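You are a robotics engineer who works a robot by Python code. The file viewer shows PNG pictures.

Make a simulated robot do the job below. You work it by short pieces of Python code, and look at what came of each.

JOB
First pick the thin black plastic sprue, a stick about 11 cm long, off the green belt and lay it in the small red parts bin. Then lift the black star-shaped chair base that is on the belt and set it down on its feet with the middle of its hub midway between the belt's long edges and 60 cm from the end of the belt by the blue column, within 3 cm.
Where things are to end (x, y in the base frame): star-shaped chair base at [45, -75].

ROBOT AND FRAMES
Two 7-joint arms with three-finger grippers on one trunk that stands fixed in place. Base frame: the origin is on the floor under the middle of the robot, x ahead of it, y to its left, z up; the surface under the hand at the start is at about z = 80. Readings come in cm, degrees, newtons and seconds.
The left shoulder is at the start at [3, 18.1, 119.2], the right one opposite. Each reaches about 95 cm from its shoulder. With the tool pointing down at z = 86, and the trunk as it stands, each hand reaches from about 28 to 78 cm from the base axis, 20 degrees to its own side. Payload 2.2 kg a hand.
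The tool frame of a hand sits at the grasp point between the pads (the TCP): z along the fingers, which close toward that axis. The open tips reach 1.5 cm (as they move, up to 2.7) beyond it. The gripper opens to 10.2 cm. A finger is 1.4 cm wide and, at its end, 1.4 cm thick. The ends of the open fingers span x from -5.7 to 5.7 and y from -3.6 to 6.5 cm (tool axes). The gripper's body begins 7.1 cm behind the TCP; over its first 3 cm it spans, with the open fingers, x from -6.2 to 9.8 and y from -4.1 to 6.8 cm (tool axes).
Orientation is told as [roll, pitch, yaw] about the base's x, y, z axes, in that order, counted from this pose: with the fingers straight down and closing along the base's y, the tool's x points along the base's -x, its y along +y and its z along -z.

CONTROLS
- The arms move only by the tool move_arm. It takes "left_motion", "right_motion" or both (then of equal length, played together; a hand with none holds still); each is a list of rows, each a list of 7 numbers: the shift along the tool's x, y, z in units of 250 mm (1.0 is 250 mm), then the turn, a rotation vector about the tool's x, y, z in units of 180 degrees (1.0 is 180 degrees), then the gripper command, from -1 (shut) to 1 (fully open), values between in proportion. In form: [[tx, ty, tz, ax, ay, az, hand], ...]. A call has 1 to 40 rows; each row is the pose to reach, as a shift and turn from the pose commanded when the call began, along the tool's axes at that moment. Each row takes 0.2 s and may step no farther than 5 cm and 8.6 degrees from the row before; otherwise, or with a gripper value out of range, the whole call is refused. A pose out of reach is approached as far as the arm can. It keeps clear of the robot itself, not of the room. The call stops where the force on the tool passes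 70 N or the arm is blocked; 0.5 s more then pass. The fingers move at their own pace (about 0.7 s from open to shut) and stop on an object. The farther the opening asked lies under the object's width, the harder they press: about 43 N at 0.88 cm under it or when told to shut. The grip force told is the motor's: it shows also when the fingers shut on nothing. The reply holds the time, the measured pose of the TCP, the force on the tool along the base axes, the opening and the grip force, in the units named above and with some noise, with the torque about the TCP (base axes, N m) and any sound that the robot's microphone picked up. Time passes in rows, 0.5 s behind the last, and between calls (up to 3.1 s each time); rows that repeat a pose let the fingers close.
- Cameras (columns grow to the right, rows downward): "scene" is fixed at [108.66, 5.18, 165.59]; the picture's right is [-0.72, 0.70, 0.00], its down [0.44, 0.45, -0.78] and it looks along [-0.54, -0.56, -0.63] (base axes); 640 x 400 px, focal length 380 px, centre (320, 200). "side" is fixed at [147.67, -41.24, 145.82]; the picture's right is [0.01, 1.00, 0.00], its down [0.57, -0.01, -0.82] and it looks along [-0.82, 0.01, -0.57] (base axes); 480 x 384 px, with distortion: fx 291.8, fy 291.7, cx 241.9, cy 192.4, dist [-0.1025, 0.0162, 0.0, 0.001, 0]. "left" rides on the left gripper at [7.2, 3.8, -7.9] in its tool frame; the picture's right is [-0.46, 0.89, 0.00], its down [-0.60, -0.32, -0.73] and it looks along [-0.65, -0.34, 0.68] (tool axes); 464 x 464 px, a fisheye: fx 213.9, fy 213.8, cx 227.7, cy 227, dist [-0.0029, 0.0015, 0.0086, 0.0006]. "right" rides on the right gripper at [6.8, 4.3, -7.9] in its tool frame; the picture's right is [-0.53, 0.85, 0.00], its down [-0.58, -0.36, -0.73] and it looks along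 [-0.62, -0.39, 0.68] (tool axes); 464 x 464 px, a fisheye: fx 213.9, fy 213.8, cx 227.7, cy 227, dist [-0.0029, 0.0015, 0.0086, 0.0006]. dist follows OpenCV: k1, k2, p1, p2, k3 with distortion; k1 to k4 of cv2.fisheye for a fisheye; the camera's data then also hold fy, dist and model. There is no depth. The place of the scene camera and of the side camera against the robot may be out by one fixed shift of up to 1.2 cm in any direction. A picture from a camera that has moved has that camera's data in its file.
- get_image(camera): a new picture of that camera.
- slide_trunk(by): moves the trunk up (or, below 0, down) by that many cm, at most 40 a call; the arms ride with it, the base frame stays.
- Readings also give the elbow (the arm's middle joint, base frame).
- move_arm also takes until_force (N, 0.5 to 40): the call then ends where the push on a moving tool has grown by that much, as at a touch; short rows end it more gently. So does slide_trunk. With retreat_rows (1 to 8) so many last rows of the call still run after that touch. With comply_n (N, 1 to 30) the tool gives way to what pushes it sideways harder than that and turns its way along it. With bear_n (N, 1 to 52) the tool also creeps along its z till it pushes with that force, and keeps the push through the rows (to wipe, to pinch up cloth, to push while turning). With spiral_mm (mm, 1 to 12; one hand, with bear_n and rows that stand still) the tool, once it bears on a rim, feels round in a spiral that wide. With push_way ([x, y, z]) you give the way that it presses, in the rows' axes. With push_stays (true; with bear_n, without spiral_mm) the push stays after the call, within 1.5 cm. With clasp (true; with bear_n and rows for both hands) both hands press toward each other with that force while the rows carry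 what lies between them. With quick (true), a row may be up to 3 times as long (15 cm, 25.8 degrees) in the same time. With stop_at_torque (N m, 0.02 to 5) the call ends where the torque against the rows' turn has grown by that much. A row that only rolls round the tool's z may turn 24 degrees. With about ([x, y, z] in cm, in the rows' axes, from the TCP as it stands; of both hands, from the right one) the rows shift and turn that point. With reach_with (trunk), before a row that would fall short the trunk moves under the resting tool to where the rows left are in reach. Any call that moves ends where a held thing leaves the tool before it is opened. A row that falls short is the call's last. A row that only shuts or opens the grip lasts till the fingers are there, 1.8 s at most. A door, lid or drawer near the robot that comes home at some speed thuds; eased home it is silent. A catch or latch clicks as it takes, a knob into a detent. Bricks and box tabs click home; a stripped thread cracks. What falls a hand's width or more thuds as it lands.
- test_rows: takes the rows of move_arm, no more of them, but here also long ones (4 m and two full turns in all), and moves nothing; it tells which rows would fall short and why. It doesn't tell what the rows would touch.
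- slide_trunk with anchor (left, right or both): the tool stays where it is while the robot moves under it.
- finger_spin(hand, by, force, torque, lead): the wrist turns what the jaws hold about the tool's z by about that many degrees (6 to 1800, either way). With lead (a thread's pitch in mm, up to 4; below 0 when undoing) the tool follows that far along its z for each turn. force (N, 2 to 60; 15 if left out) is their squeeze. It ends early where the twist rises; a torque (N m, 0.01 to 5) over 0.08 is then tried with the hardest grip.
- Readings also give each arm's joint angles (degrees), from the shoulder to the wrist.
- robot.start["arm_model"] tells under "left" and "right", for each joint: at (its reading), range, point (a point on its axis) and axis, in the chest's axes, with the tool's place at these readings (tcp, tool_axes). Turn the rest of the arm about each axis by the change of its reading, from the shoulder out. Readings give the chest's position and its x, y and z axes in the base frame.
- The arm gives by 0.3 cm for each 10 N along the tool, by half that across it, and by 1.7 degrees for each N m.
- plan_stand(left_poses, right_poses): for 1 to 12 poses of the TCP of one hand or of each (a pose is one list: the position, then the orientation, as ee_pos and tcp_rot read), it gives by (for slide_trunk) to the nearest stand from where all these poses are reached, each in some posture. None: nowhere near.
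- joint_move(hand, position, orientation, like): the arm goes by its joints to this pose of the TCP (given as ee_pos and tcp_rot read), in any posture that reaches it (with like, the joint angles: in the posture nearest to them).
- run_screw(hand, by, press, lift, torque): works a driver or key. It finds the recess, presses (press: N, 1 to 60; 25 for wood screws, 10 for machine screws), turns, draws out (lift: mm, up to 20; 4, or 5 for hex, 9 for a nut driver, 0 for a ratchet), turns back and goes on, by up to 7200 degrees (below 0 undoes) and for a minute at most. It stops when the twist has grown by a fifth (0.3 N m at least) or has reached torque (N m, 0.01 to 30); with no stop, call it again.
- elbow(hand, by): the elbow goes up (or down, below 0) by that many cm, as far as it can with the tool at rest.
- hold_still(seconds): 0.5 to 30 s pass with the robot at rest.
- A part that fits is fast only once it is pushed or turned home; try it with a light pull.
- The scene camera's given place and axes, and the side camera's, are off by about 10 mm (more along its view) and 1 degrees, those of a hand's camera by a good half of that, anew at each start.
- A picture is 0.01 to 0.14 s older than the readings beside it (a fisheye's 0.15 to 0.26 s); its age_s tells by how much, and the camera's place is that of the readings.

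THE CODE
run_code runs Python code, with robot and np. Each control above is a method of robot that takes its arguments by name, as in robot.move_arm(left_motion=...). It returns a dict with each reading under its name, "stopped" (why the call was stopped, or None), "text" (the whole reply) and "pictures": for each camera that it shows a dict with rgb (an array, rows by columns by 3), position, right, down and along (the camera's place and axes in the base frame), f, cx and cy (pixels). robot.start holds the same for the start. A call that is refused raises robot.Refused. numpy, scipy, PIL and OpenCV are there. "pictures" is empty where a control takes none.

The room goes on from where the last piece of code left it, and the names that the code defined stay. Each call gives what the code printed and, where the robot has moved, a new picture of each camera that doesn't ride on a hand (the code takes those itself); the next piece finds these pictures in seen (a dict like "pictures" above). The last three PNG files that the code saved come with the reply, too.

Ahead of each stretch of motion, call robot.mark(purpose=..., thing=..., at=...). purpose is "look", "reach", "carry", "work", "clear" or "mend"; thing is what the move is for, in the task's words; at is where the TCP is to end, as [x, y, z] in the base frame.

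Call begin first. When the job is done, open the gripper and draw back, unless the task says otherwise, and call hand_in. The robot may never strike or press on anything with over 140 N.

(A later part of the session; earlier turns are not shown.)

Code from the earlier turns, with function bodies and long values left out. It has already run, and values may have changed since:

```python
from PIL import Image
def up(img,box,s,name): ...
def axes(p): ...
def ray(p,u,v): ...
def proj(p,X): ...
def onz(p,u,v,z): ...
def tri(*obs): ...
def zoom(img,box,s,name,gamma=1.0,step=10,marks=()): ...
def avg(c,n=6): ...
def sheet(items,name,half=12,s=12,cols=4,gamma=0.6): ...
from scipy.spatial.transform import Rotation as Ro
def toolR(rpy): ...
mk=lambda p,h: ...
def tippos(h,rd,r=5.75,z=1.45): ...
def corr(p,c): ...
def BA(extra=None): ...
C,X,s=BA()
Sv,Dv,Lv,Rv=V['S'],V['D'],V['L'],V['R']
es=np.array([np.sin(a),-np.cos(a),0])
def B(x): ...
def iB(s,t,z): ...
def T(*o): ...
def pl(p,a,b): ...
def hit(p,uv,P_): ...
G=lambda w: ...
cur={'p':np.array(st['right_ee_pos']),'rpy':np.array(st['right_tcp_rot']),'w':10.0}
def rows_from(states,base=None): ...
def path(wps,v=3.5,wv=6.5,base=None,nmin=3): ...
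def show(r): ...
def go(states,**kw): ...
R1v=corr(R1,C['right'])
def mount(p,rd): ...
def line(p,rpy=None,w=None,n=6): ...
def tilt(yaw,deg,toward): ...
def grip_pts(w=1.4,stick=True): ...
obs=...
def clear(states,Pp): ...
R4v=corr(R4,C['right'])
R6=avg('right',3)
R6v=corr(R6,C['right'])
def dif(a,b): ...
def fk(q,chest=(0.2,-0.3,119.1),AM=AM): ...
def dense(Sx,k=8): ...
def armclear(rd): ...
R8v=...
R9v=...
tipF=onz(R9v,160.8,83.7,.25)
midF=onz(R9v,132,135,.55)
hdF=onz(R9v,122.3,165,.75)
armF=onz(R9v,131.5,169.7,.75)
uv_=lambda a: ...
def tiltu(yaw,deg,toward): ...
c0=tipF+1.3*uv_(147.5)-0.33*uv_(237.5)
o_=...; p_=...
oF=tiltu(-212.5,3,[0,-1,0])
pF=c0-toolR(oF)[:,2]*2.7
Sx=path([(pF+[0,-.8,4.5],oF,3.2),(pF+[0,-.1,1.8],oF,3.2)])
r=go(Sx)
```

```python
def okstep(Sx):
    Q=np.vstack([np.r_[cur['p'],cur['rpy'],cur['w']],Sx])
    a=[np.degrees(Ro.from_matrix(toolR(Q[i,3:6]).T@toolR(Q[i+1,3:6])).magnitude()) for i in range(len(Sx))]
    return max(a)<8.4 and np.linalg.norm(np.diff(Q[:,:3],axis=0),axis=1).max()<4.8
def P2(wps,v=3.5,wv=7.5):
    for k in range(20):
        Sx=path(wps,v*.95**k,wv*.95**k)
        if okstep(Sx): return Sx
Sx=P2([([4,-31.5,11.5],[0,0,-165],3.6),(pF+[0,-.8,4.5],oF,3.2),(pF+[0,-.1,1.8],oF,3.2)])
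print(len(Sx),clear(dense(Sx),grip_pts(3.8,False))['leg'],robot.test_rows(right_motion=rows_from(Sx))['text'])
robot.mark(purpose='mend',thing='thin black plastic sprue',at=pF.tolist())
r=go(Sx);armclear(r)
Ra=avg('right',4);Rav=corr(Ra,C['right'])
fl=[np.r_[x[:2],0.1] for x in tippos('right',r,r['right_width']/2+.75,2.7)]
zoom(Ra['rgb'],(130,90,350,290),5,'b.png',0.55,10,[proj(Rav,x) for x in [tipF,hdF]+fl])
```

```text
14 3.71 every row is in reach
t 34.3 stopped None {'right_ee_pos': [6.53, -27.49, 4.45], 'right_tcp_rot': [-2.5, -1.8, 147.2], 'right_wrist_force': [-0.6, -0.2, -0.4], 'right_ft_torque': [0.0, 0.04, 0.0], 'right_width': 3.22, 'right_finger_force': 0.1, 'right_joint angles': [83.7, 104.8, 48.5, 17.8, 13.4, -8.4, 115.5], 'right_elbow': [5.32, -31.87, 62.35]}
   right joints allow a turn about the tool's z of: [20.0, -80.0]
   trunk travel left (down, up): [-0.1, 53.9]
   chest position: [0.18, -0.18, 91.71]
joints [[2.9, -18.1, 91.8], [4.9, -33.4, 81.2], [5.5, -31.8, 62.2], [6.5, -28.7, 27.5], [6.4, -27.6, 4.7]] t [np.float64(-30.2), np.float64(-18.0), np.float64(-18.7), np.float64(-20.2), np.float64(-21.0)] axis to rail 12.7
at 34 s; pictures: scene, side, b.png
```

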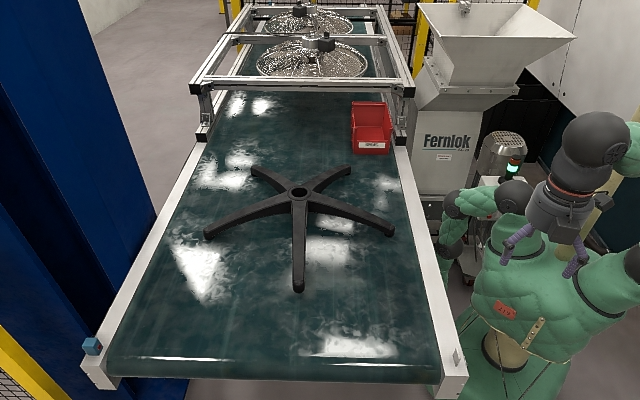

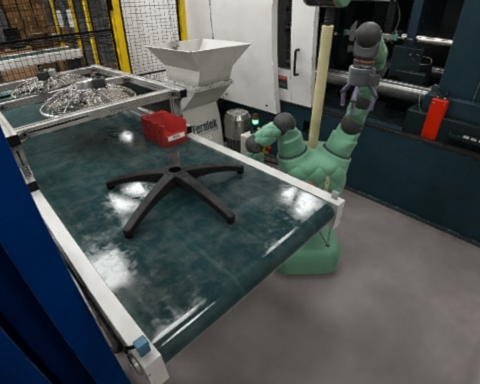

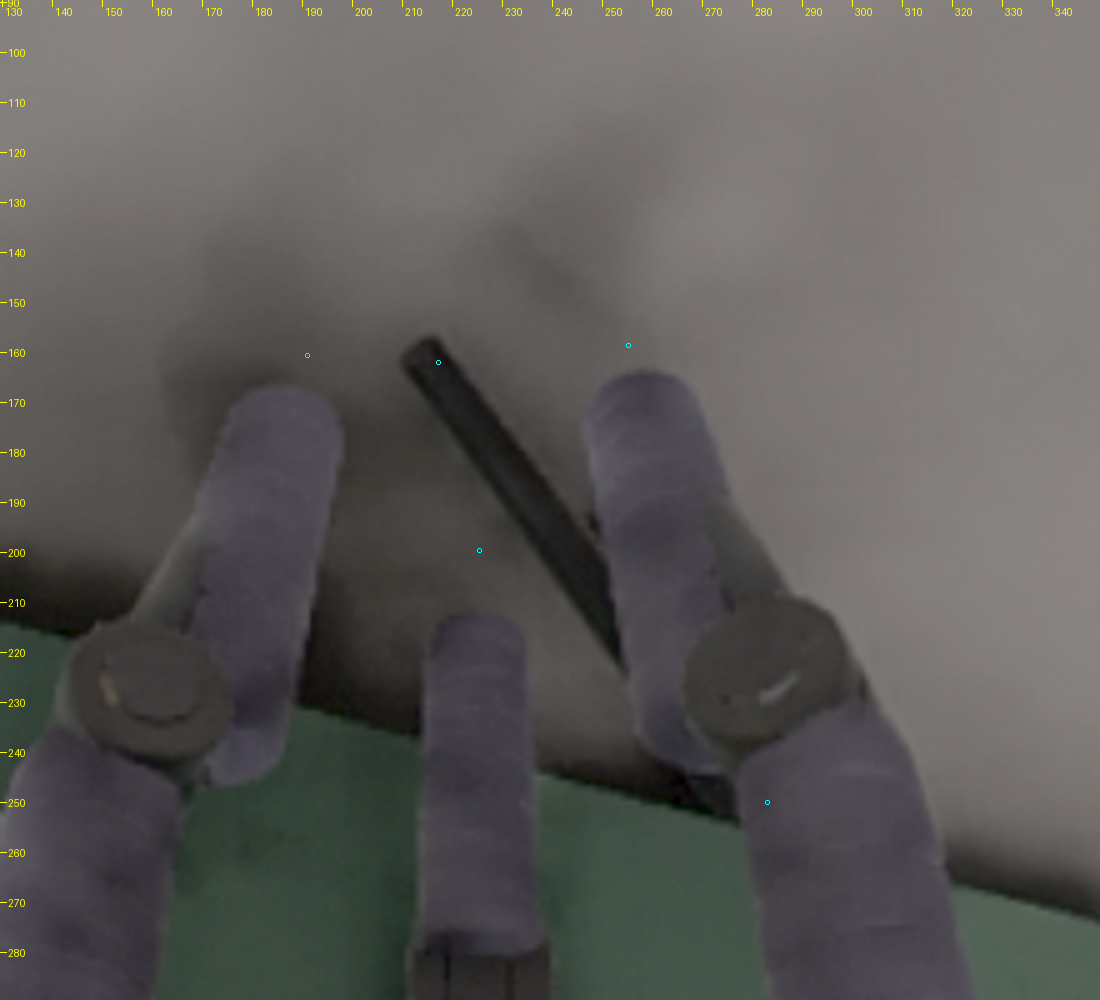

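```python
print(onz(Rav,213.5,159.5,.3))
r=go(line(pF+[0,0,-0.5],w=2.8,n=8),until_force=2.5)
if r['stopped']:
    r=go(line(cur['p'],w=1.45,n=1).repeat(2,0))
Ra=avg('right',4);Rav=corr(Ra,C['right'])
zoom(Ra['rgb'],(130,90,350,290),5,'b.png',0.55,10)
```

```text
[  7.62 -28.24   0.3 ]
t 36.4 stopped stopped in row 8 (right hand): the force on the tool changed by as much as was asked; the commanded pose now lies on the row's line, as far along as the tool got {'right_ee_pos': [6.44, -27.58, 2.8], 'right_tcp_rot': [-2.4, -2.1, 147.2], 'right_wrist_force': [-1.0, 0.5, 1.6], 'right_ft_torque': [-0.02, 0.06, 0.01], 'right_width': 2.57, 'right_finger_force': 0.0, 'right_joint angles': [83.7, 110.9, 40.6, 18.6, 17.6, -7.3, 111.4], 'right_elbow': [5.48, -31.2, 60.45]}
   right joints allow a turn about the tool's z of: [20.0, -80.0]
   trunk travel left (down, up): [-0.2, 53.8]
   chest position: [0.18, -0.17, 91.71]
   stopped in row 8 (right hand): the force on the tool changed by as much as was asked; the commanded pose now lies on the row's line, as far along as the tool got
t 37.3 stopped None {'right_ee_pos': [6.46, -27.58, 2.85], 'right_tcp_rot': [-2.3, -1.8, 147.3], 'right_wrist_force': [0.1, -0.7, 0.4], 'right_mean force': [-0.34, 0.11, 0.88], 'right_ft_torque': [-0.01, 0.03, 0.03], 'right_width': 1.27, 'right_finger_force': 0.2, 'right_joint angles': [83.8, 110.7, 41.7, 17.4, 16.3, -7.1, 112.5], 'right_elbow': [5.44, -31.16, 60.4]}
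   right joints allow a turn about the tool's z of: [20.0, -80.0]
   trunk travel left (down, up): [-0.2, 53.8]
   chest position: [0.18, -0.18, 91.71]
at 37 s; pictures: scene, side, b.png
```

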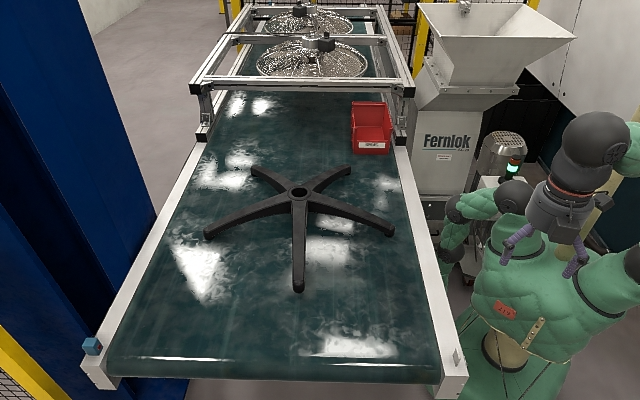

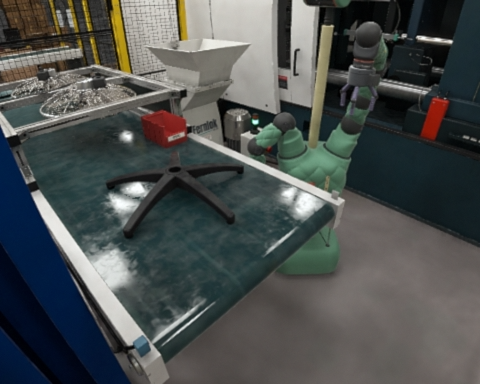

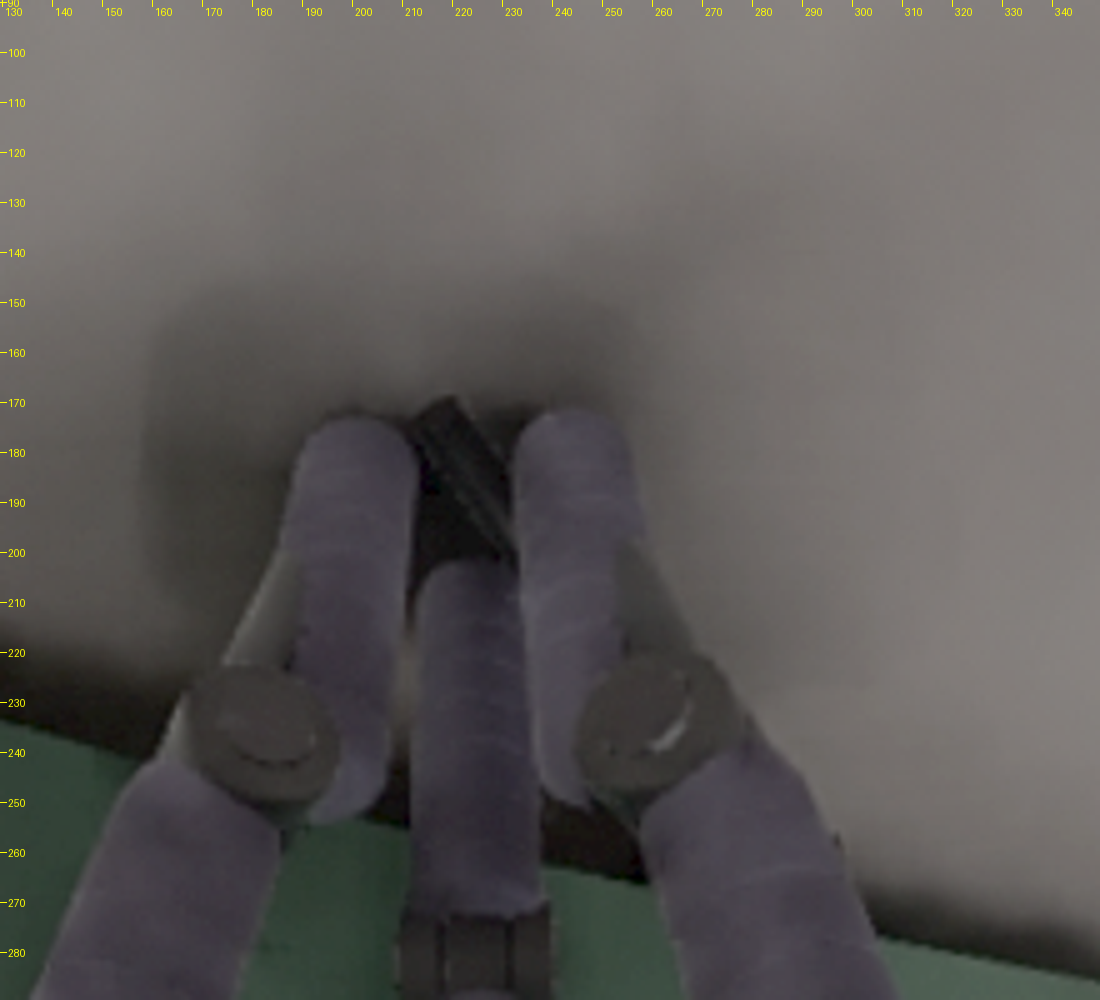

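```python
r=go(line(cur['p'],w=1.12,n=1).repeat(2,0))
Ra=avg('right',4);Rav=corr(Ra,C['right'])
zoom(Ra['rgb'],(130,90,350,290),5,'b.png',0.55,10)
```

```text
t 37.9 stopped None {'right_ee_pos': [6.46, -27.36, 2.96], 'right_tcp_rot': [-2.5, -1.9, 147.2], 'right_wrist_force': [-0.3, -0.6, -0.5], 'right_mean force': [-0.05, -0.05, -0.05], 'right_ft_torque': [0.01, 0.03, 0.01], 'right_width': 1.09, 'right_finger_force': 8.5, 'right_joint angles': [83.8, 110.9, 41.4, 17.6, 16.5, -7.1, 112.3], 'right_elbow': [5.62, -30.84, 60.22]}
   right joints allow a turn about the tool's z of: [20.0, -80.0]
   trunk travel left (down, up): [-0.2, 53.8]
   chest position: [0.18, -0.18, 91.71]
at 38 s; pictures: scene, side, b.png
```

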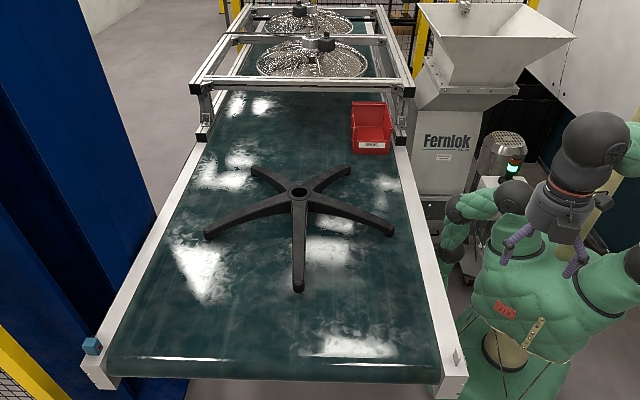

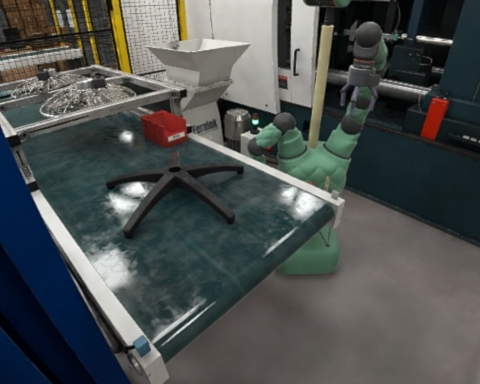

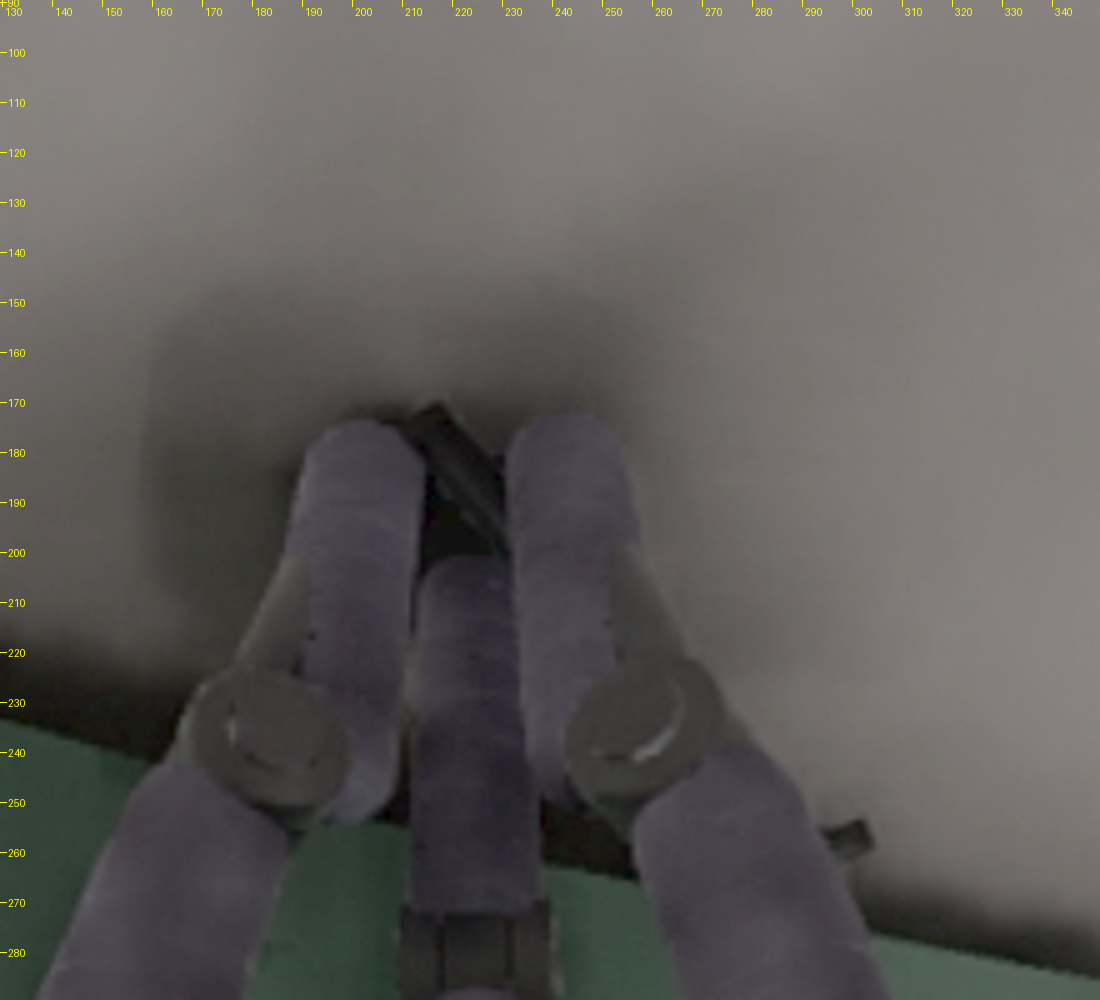

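```python
z0=cur['p'][2]+0.12
Sx=P2([([6.0,-29.2,z0],[oF[0],oF[1],-185],1.12),([5.5,-30.3,z0],[oF[0],oF[1],-124],1.12)],wv=6)
tx=robot.test_rows(right_motion=rows_from(Sx))['text'];print(len(Sx),clear(dense(Sx),grip_pts(3.8,False))['leg'],tx)
if 'every row' in tx:
    robot.mark(purpose='mend',thing='thin black plastic sprue',at=[5.5,-30.3,float(z0)])
    r=go(Sx);armclear(r)
    Rb=avg('right',4);Rbv=corr(Rb,C['right'])
    zoom(Rb['rgb'],(130,90,350,290),5,'b.png',0.55,10)
    zoom(Rb['rgb'],(0,0,464,464),2,'a.png',0.6,20)
```

```text
17 4.14 every row is in reach
t 41.8 stopped None {'right_ee_pos': [5.47, -30.16, 2.97], 'right_tcp_rot': [-2.5, -1.7, -124.3], 'right_wrist_force': [-0.9, 0.0, 0.3], 'right_ft_torque': [0.04, -0.01, -0.02], 'right_width': 1.09, 'right_finger_force': 7.9, 'right_joint angles': [83.8, 114.4, 21.0, 39.9, 18.9, -15.9, 21.9], 'right_elbow': [5.7, -35.59, 60.43]}
   right joints allow a turn about the tool's z of: [210.0, 0.0]
   trunk travel left (down, up): [-0.2, 53.8]
   chest position: [0.05, -0.09, 91.9]
joints [[2.8, -18.0, 92.0], [4.7, -31.3, 79.0], [5.8, -35.6, 60.4], [6.5, -30.0, 26.1], [5.3, -30.1, 3.2]] t [np.float64(-30.4), np.float64(-19.6), np.float64(-15.8), np.float64(-19.2), np.float64(-20.0)] axis to rail 12.0
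at 42 s; pictures: scene, side, b.png, a.png
```

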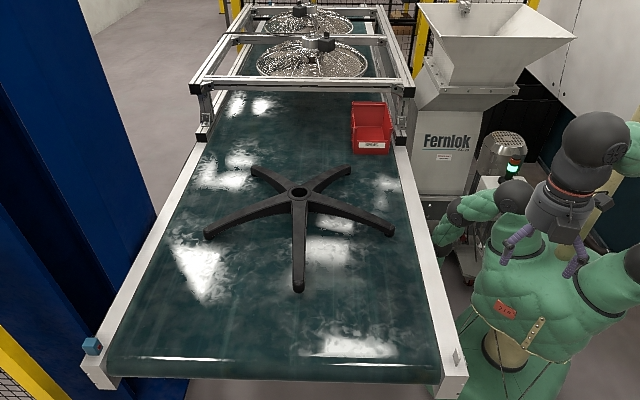

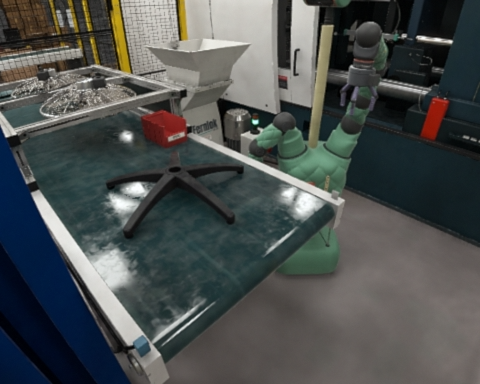

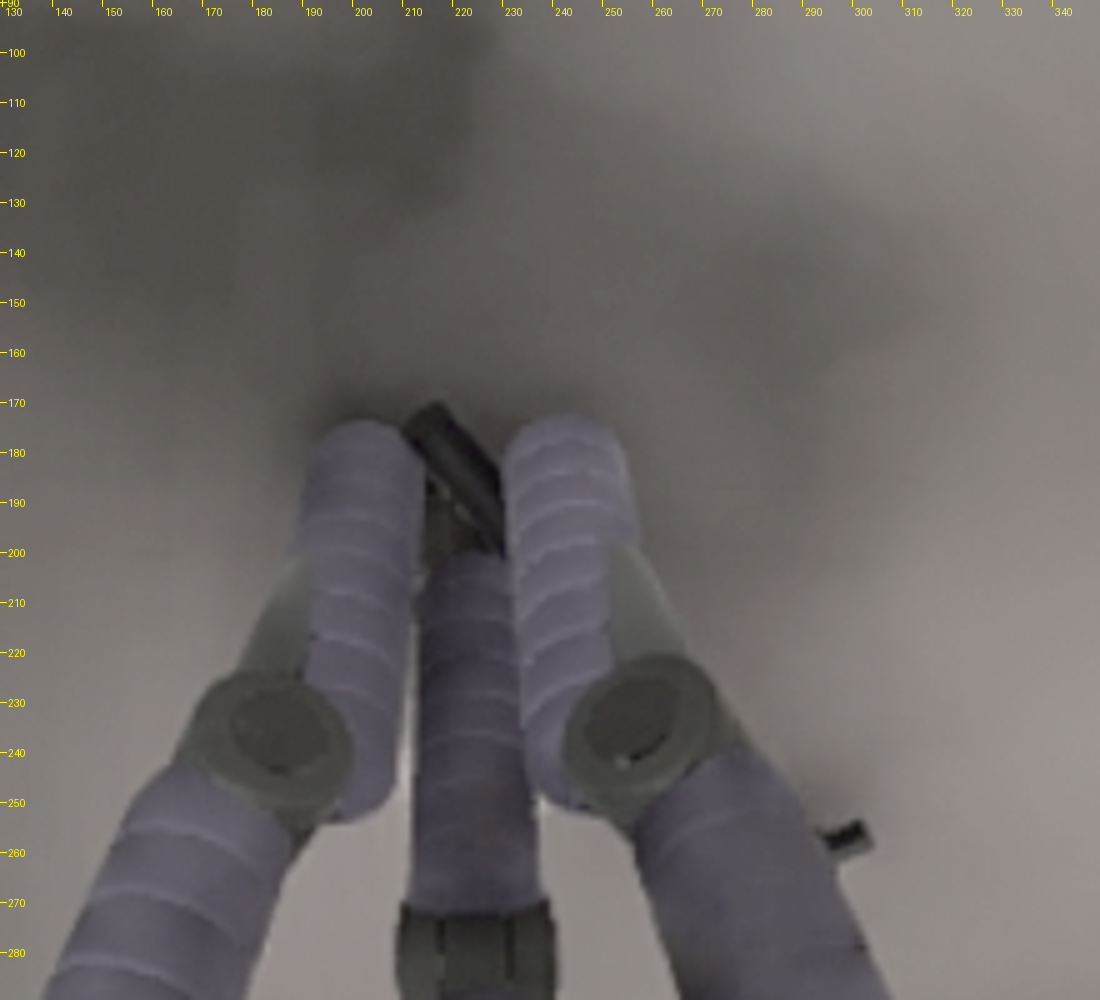

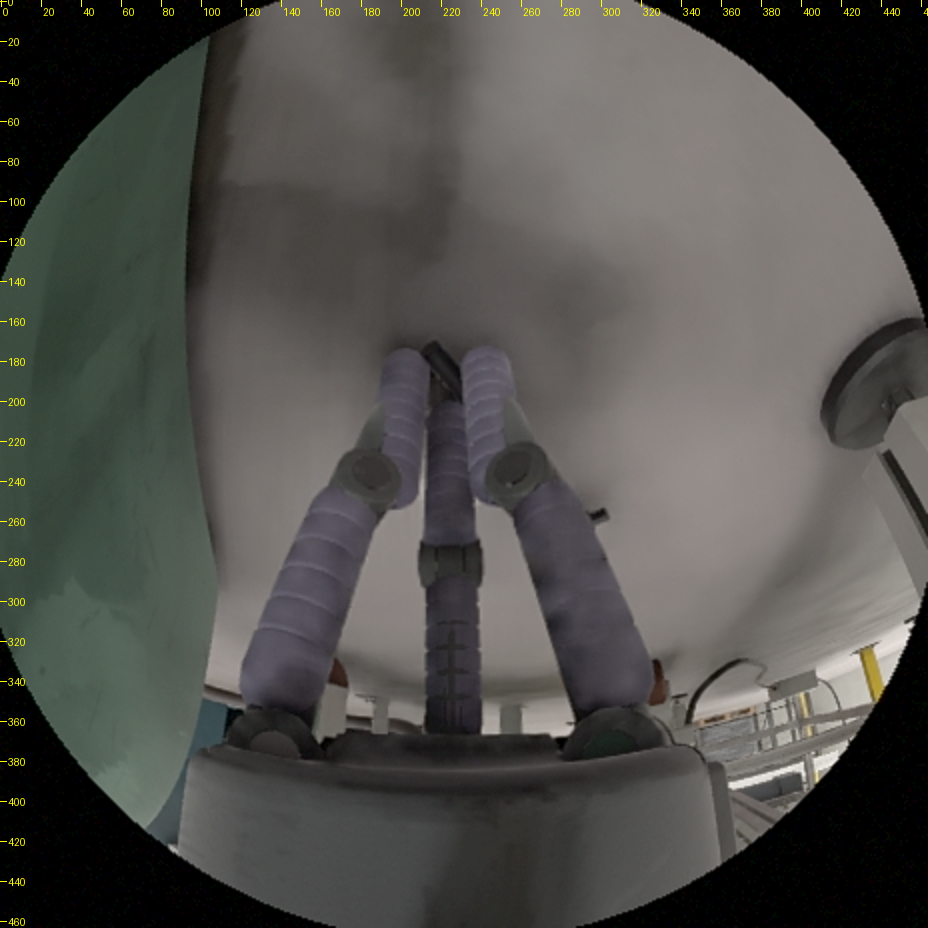

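```python
tp=onz(Rbv,213.3,173,.42);ce=onz(Rbv,303.3,256,.85)
d=ce-tp;ang=np.degrees(np.arctan2(d[1],d[0]))-np.degrees(np.arcsin(1.62/np.hypot(*d[:2])));print(tp,ce,np.hypot(*d[:2]),ang)
yw=ang-1.5
gq=tp+5.2*uv_(ang)-0.38*uv_(yw+90);gq[2]=3.0;print(gq)
robot.mark(purpose='mend',thing='thin black plastic sprue',at=[float(gq[0]),float(gq[1]),2.8])
a_=np.r_[cur['p'],cur['rpy'],2.8]
Sx=np.vstack([a_,a_,a_,line(gq,[0,0,yw],2.8,n=5)])
r=go(Sx)
gq2=gq.copy();gq2[2]=2.5
r=go(line(gq2,n=3),until_force=2.5)
Rc=avg('right',4);Rcv=corr(Rc,C['right'])
zoom(Rc['rgb'],(130,90,350,290),5,'b.png',0.55,10)
```

```text
[  6.29 -29.21   0.42] [  1.76 -39.24   0.85] 11.006971313798683 -122.75747225411767
[  3.16 -33.37   3.  ]
t 44.4 stopped None {'right_ee_pos': [3.1, -33.25, 2.98], 'right_tcp_rot': [-0.2, 0.0, -124.4], 'right_wrist_force': [0.6, -0.4, 0.0], 'right_ft_torque': [0.01, -0.02, -0.02], 'right_width': 2.54, 'right_finger_force': 0.1, 'right_joint angles': [89.8, 112.5, 22.3, 36.6, 0.7, -11.4, 33.8], 'right_elbow': [3.04, -36.34, 60.69]}
   right joints allow a turn about the tool's z of: [140.0, -30.0]
   trunk travel left (down, up): [-0.2, 53.8]
   chest position: [0.04, -0.1, 91.9]
t 45.9 stopped stopped in row 3 (right hand): the force on the tool changed by as much as was asked; the commanded pose now lies on the row's line, as far along as the tool got {'right_ee_pos': [3.26, -33.22, 2.83], 'right_tcp_rot': [-0.2, 0.0, -124.4], 'right_wrist_force': [-0.9, 0.3, 1.6], 'right_ft_torque': [-0.05, -0.03, -0.04], 'right_width': 2.54, 'right_finger_force': 0.0, 'right_joint angles': [89.7, 113.5, 21.6, 35.7, 0.8, -10.9, 33.9], 'right_elbow': [3.33, -36.42, 60.36]}
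   right joints allow a turn about the tool's z of: [140.0, -30.0]
   trunk travel left (down, up): [-0.4, 53.6]
   chest position: [0.04, -0.09, 91.9]
   stopped in row 3 (right hand): the force on the tool changed by as much as was asked; the commanded pose now lies on the row's line, as far along as the tool got
at 46 s; pictures: scene, side, b.png
```

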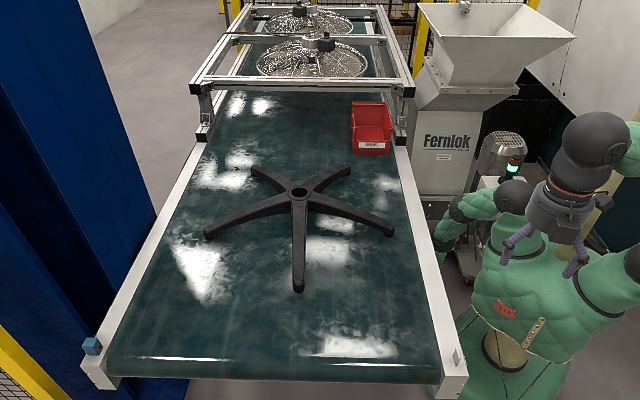

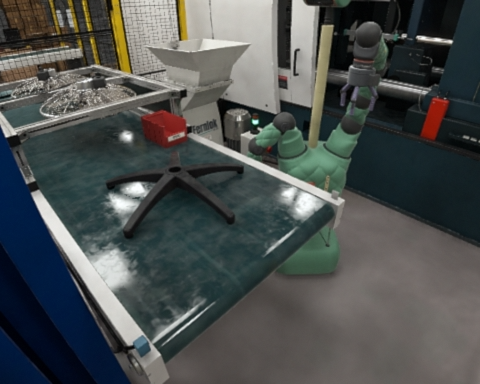

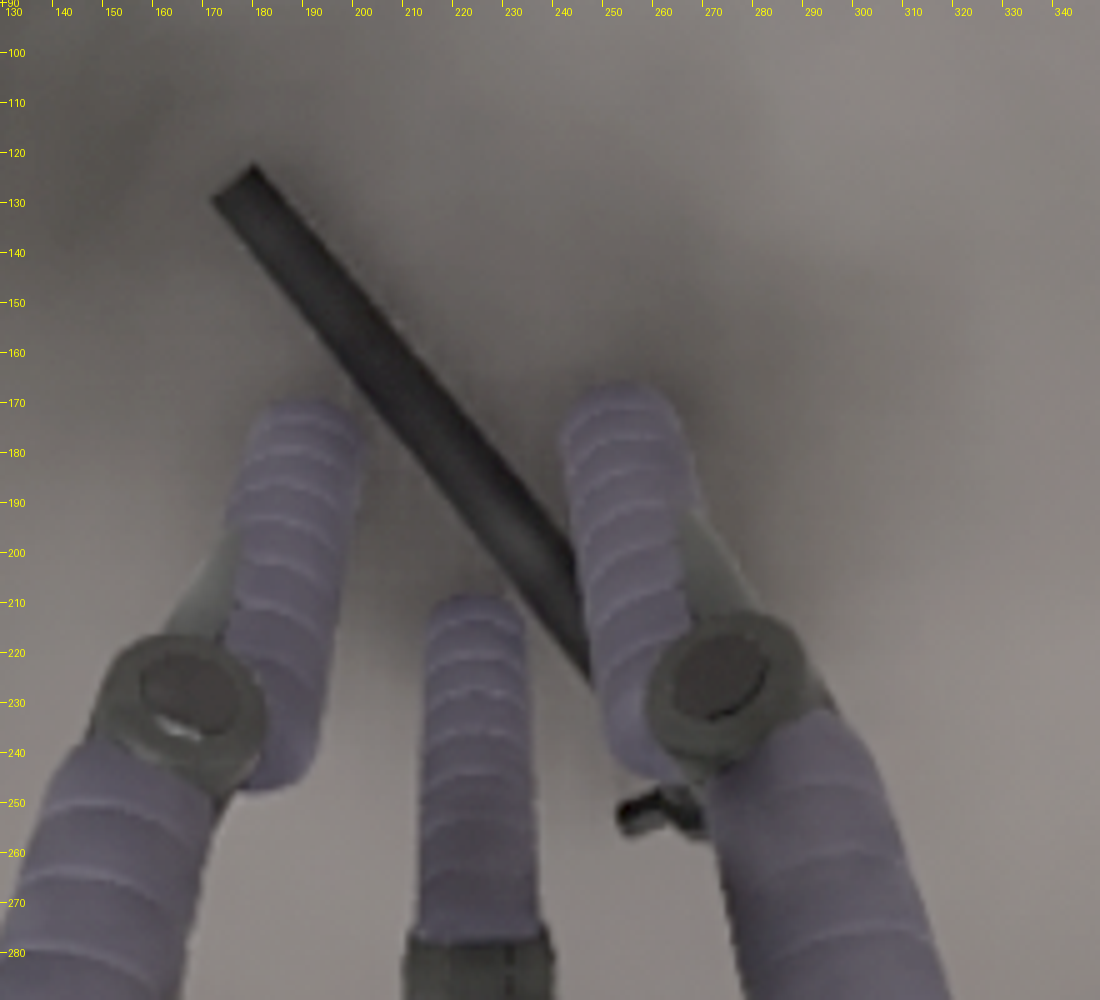

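```python
r=go(line(cur['p'],w=1.3,n=1).repeat(2,0))
Rd=avg('right',4)
robot.mark(purpose='mend',thing='thin black plastic sprue',at=[3,-34.5,8])
r=go(P2([([3,-34.5,8],[0,0,-124],1.3)],v=1.6))
Re=avg('right',4)
def pair(ps,name,box=(150,105,310,275),s=4):
    o=Image.new('RGB',(len(ps)*(box[2]-box[0])*s,(box[3]-box[1])*s))
    for i,p in enumerate(ps):
        zoom(p['rgb'],box,s,'/tmp/_p.jpg',.55,20);o.paste(Image.open('/tmp/_p.jpg'),(i*(box[2]-box[0])*s,0))
    o.save(name)
pair([Rd,Re],'a.png')
```

```text
t 46.9 stopped None {'right_ee_pos': [3.11, -33.44, 2.63], 'right_tcp_rot': [-0.3, 0.0, -124.4], 'right_wrist_force': [-0.3, -0.9, 0.3], 'right_mean force': [-0.04, 0.12, 0.77], 'right_ft_torque': [0.01, 0.02, 0.02], 'right_width': 1.29, 'right_finger_force': 10.3, 'right_joint angles': [89.7, 113.7, 21.4, 35.6, 1.1, -10.7, 33.5], 'right_elbow': [2.69, -36.23, 60.47]}
   right joints allow a turn about the tool's z of: [140.0, -30.0]
   trunk travel left (down, up): [-0.4, 53.6]
   chest position: [0.04, -0.1, 91.89]
t 48.4 stopped None {'right_ee_pos': [2.92, -34.48, 7.87], 'right_tcp_rot': [-0.2, 0.0, -124.4], 'right_wrist_force': [0.1, -0.1, -0.8], 'right_ft_torque': [0.01, -0.05, 0.0], 'right_width': 1.29, 'right_finger_force': 10.1, 'right_joint angles': [90.2, 98.2, 30.6, 48.4, 0.1, -17.2, 34.1], 'right_elbow': [3.09, -41.36, 65.1]}
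   right joints allow a turn about the tool's z of: [130.0, -200.0]
   trunk travel left (down, up): [-0.4, 53.6]
   chest position: [0.04, -0.11, 91.9]
at 48 s; pictures: scene, side, a.png
```

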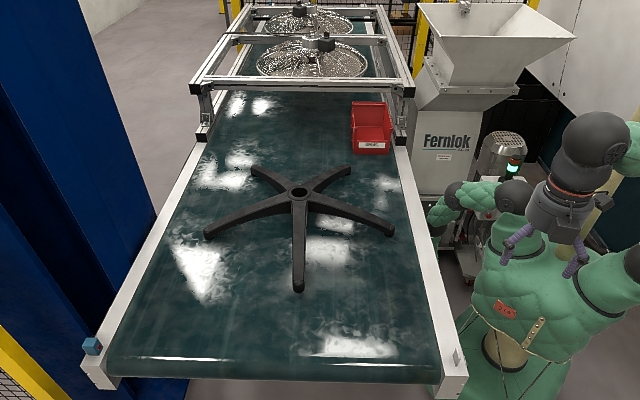

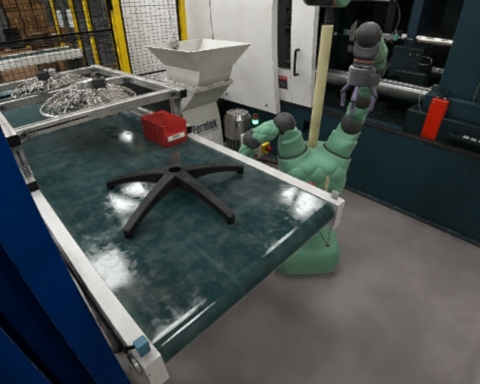

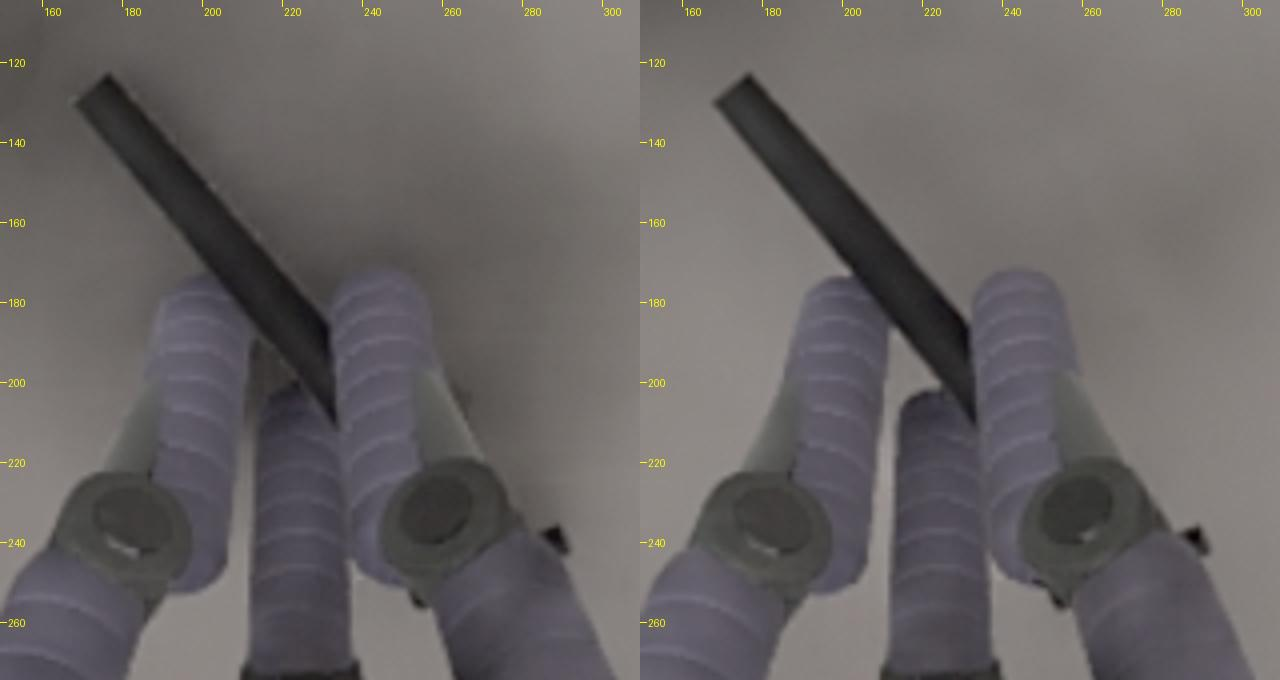

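```python
robot.mark(purpose='mend',thing='thin black plastic sprue',at=[3,-34.5,35.3])
r=robot.slide_trunk(by=27.3,anchor='left');show(r);print(r['left_ee_pos']);armclear(r)
cur.update(p=np.array(r['right_ee_pos']),rpy=np.array(r['right_tcp_rot']))
Rf=avg('right',4);pair([Re,Rf],'a.png')
```

```text
t 53.0 stopped None {'right_ee_pos': [2.86, -34.49, 35.2], 'right_tcp_rot': [-0.3, 0.0, -124.4], 'right_wrist_force': [-0.4, -0.2, 0.0], 'right_ft_torque': [-0.01, 0.02, -0.02], 'right_width': 1.29, 'right_finger_force': 9.9, 'right_joint angles': [90.2, 97.8, 30.9, 48.4, 0.0, -17.2, 34.1], 'right_elbow': [2.91, -40.81, 92.11]}
   trunk travel left (down, up): [-27.7, 26.3]
   chest position: [0.2, -0.18, 119.02]
[49.54, -1.25, 115.96]
joints [[3.0, -18.1, 119.2], [2.9, -34.7, 110.4], [2.9, -41.1, 92.4], [2.8, -34.6, 58.3], [2.8, -34.6, 35.4]] t [np.float64(-30.2), np.float64(-18.5), np.float64(-13.9), np.float64(-18.6), np.float64(-18.6)] axis to rail 10.1
at 53 s; pictures: scene, side, a.png
```

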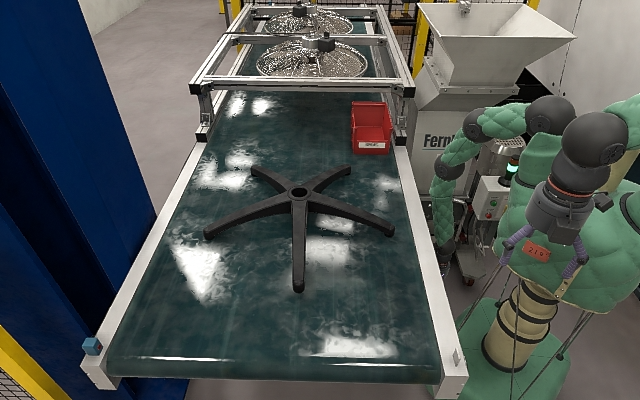

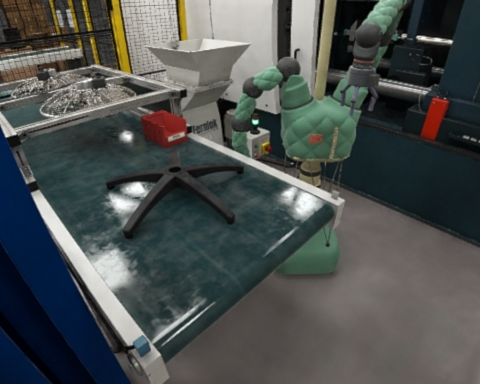

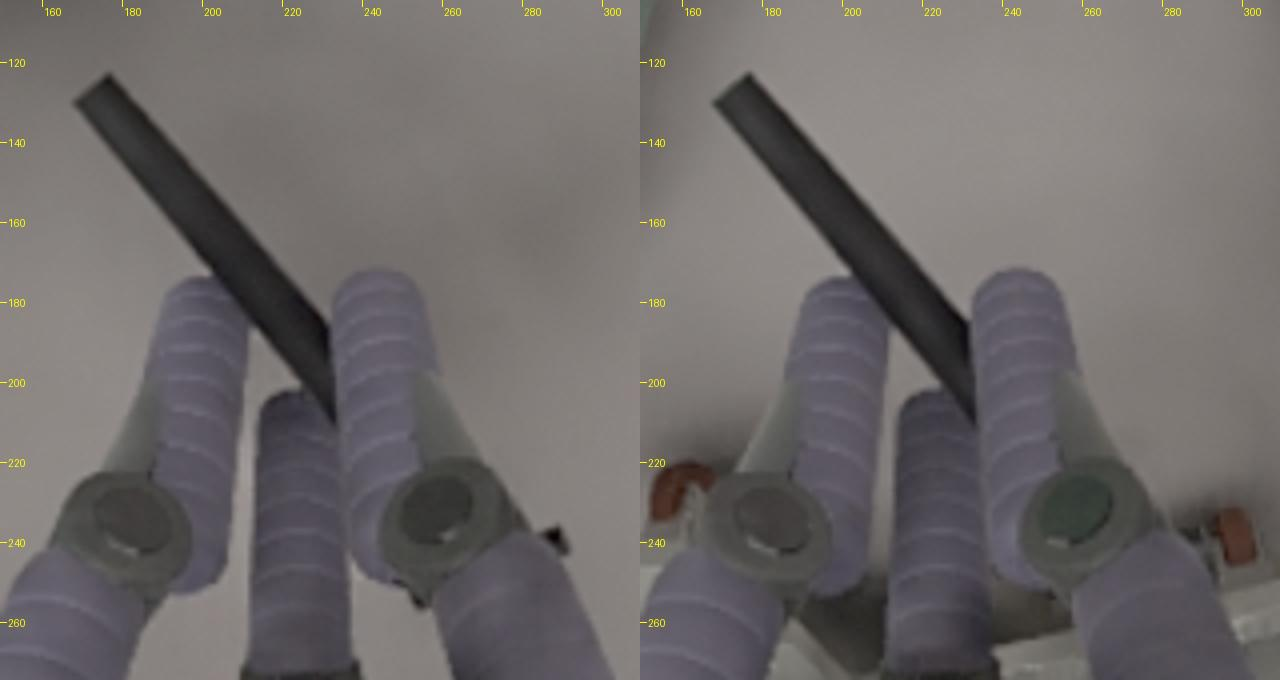

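```python
print('floor BL',T((R4v,284,240),(R1v,80,277),(Rv,51.5,109),(R6v,110,143)))
print('floor BR',T((R1v,19.5,236),(Rv,47,62),(R6v,78,68.5)))
for z in (80.3,80.6): print(z,[B(onz(R6v,u,v,z)) for u,v in[(246,110),(231,17),(110,143),(78,68.5)]])
print('floor R edge',B(hit(R6v,(150,38),pl(R4v,(156,118),(180,205)))),'L edge',B(hit(R6v,(180,121),pl(R4v,(305,108),(292,190)))))
print('bar low',B(hit(Sv,(360,91.5),pl(R6v,(20,145),(90,222)))))
print('bar top',B(hit(Sv,(360,82),pl(R6v,(10,210),(95,280)))))
zoom(R6['rgb'],(0,0,280,320),4,'a.png',.7,10)
def gp2():
    P_=list(grip_pts(1.4,False))
    for x in np.linspace(-6.8,5.3,30): P_+= [[x,.4+k,2.75] for k in(-.45,.45)]
    P_+=[[-5.7,2.35,2.3],[-5.7,-1.2,2.3]]
    return np.array(P_)
obs['wallR']=([91,3.1,80],[113.9,3.6,92.8]);obs['wallL']=([91,16.9,80],[113.9,17.6,92.8])
for yaw in (-102,-106,-110):
    ob=tilt(yaw,3,-es)
    Sx=dense(np.array([np.r_[iB(97.6,9.3,99),ob,1.3],np.r_[iB(97.8,9.3,90),ob,1.3],np.r_[iB(98,9.3,83.4),tilt(yaw,2,-es),1.3]]),30)
    print(yaw,clear(Sx,gp2()[:-62]),'\n   stick',clear(Sx,gp2()[-62:]))
```

```text
floor BL (array([ -8.81, -96.45,  80.66]), array([113.84,  17.24,  80.66]), [0.22, 0.04, 0.03, 0.21])
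floor BR (array([-17.82, -86.92,  80.94]), array([113.55,   4.12,  80.94]), [0.27, 0.46, 0.3])
80.3 [array([91.74, 17.24, 80.3 ]), array([91.86,  3.71, 80.3 ]), array([114.14,  17.57,  80.3 ]), array([114.3 ,   3.87,  80.3 ])]
80.6 [array([91.76, 17.15, 80.6 ]), array([91.87,  3.76, 80.6 ]), array([113.94,  17.48,  80.6 ]), array([114.1 ,   3.91,  80.6 ])]
floor R edge [101.27   4.55  84.07] L edge [102.62  18.51  75.94]
bar low [105.8   15.17 100.76]
bar top [ 98.77  15.98 107.64]
-102 {'wallR': 1.56, 'wallL': 1.3, 'lip': 3.06, 'flR': 3.41, 'flL': 5.01, 'bar': 1.44, 'siderail': 5.47, 'post': 6.38, 'rail': 7.11, 'leg': 30.17, 'lowbar': 41.31} 
   stick {'wallR': 2.74, 'wallL': 2.5, 'lip': 1.15, 'flR': 2.52, 'flL': 8.28, 'bar': 4.51, 'siderail': 9.66, 'post': 10.12, 'rail': 6.34, 'leg': 30.0, 'lowbar': 40.99}
-106 {'wallR': 1.55, 'wallL': 1.38, 'lip': 3.06, 'flR': 3.52, 'flL': 4.97, 'bar': 1.13, 'siderail': 5.49, 'post': 6.38, 'rail': 7.14, 'leg': 30.32, 'lowbar': 41.31} 
   stick {'wallR': 3.06, 'wallL': 2.76, 'lip': 1.01, 'flR': 2.64, 'flL': 8.16, 'bar': 4.51, 'siderail': 9.94, 'post': 10.23, 'rail': 6.66, 'leg': 29.96, 'lowbar': 41.04}
-110 {'wallR': 1.56, 'wallL': 1.5, 'lip': 3.05, 'flR': 3.48, 'flL': 4.74, 'bar': 0.84, 'siderail': 5.52, 'post': 6.35, 'rail': 7.17, 'leg': 30.52, 'lowbar': 41.31} 
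   stick {'wallR': 3.39, 'wallL': 3.04, 'lip': 0.89, 'flR': 2.83, 'flL': 8.01, 'bar': 4.5, 'siderail': 10.18, 'post': 10.3, 'rail': 6.99, 'leg': 29.94, 'lowbar': 41.08}
at 53 s; pictures: a.png
```

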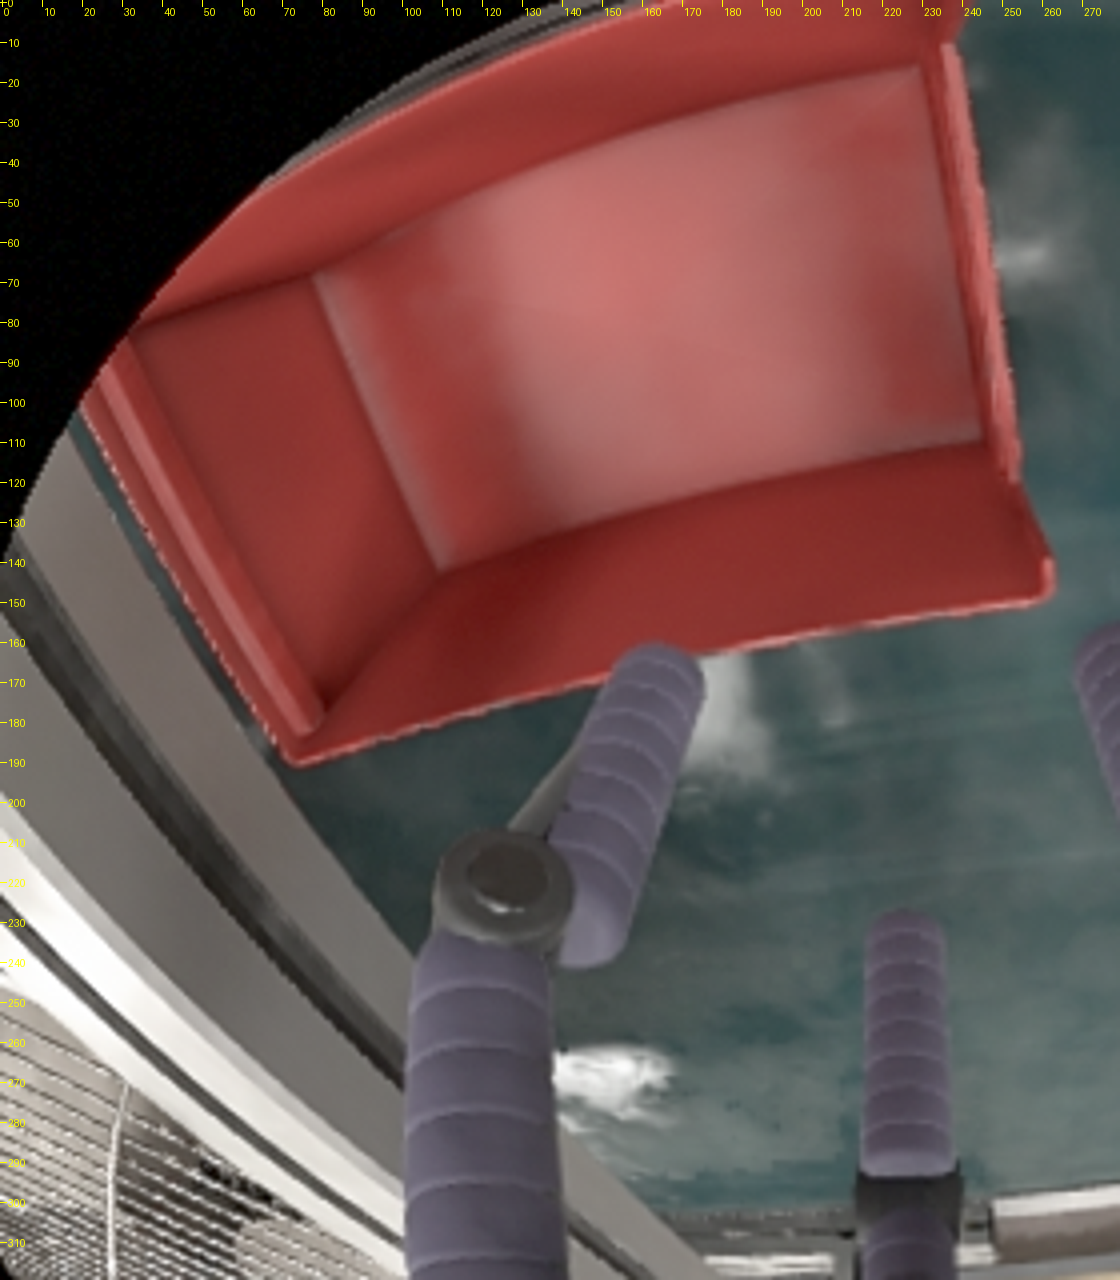

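```python
print('bar low',B(hit(Sv,(360,91.5),pl(R6v,(17,110),(102,235)))))
print('bar top',B(hit(Sv,(360,82),pl(R6v,(2,199),(97,297)))))
w=1.3;ob=tilt(-100,3,-es)
Sx=P2([([3,-36.3,56],[0,0,-122],w),([3,-38.6,80],[0,0,-118],w),([3,-41.5,94],[0,0,-113],w),([2.6,-52,100.5],[0,0,-107],w),([0.3,-70,100.5],tilt(-101,2.5,-es),w),(iB(96.9,9.2,98.3),ob,w),(iB(97.7,9.4,92.5),ob,w)],v=3.3)
tx=robot.test_rows(right_motion=rows_from(Sx))['text']
cl=clear(dense(Sx),gp2());print(len(Sx),cl,clear(dense(Sx),gp2()[-62:]),tx)
if 'every row' in tx and min(cl.values())>1.3 and len(Sx)<=40:
    robot.mark(purpose='carry',thing='thin black plastic sprue',at=iB(98,9.4,83.7).tolist())
    r=go(Sx)
    Rg=avg('right',4);Rgv=corr(Rg,C['right'])
    zoom(Rg['rgb'],(0,0,464,464),2,'a.png',0.7,20,[proj(Rgv,iB(s_,t_,92.4)) for s_ in np.arange(91.4,114,2) for t_ in (3.5,17.4)])
```

```text
bar low [104.88  15.24 101.16]
bar top [111.15  15.03 102.53]
34 {'wallR': 2.64, 'wallL': 2.29, 'lip': 2.57, 'flR': 2.38, 'flL': 5.97, 'bar': 1.67, 'siderail': 5.16, 'post': 6.65, 'rail': 5.03, 'leg': 5.64, 'lowbar': 8.22} {'wallR': 2.64, 'wallL': 2.29, 'lip': 2.57, 'flR': 2.38, 'flL': 7.68, 'bar': 4.94, 'siderail': 8.65, 'post': 10.27, 'rail': 5.88, 'leg': 7.46, 'lowbar': 9.09} every row is in reach
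t 60.7 stopped None {'right_ee_pos': [-2.7, -79.54, 92.55], 'right_tcp_rot': [-1.7, -2.4, -100.1], 'right_wrist_force': [0.3, 0.4, 0.8], 'right_ft_torque': [0.0, -0.02, 0.01], 'right_width': 1.29, 'right_finger_force': 9.8, 'right_joint angles': [95.0, 32.0, 7.8, 73.8, -0.3, 44.0, 5.6], 'right_elbow': [0.99, -50.76, 136.9]}
   right joints allow a turn about the tool's z of: [160.0, -170.0]
   trunk travel left (down, up): [-27.7, 26.3]
   chest position: [0.17, -0.27, 119.13]
at 61 s; pictures: scene, side, a.png
```

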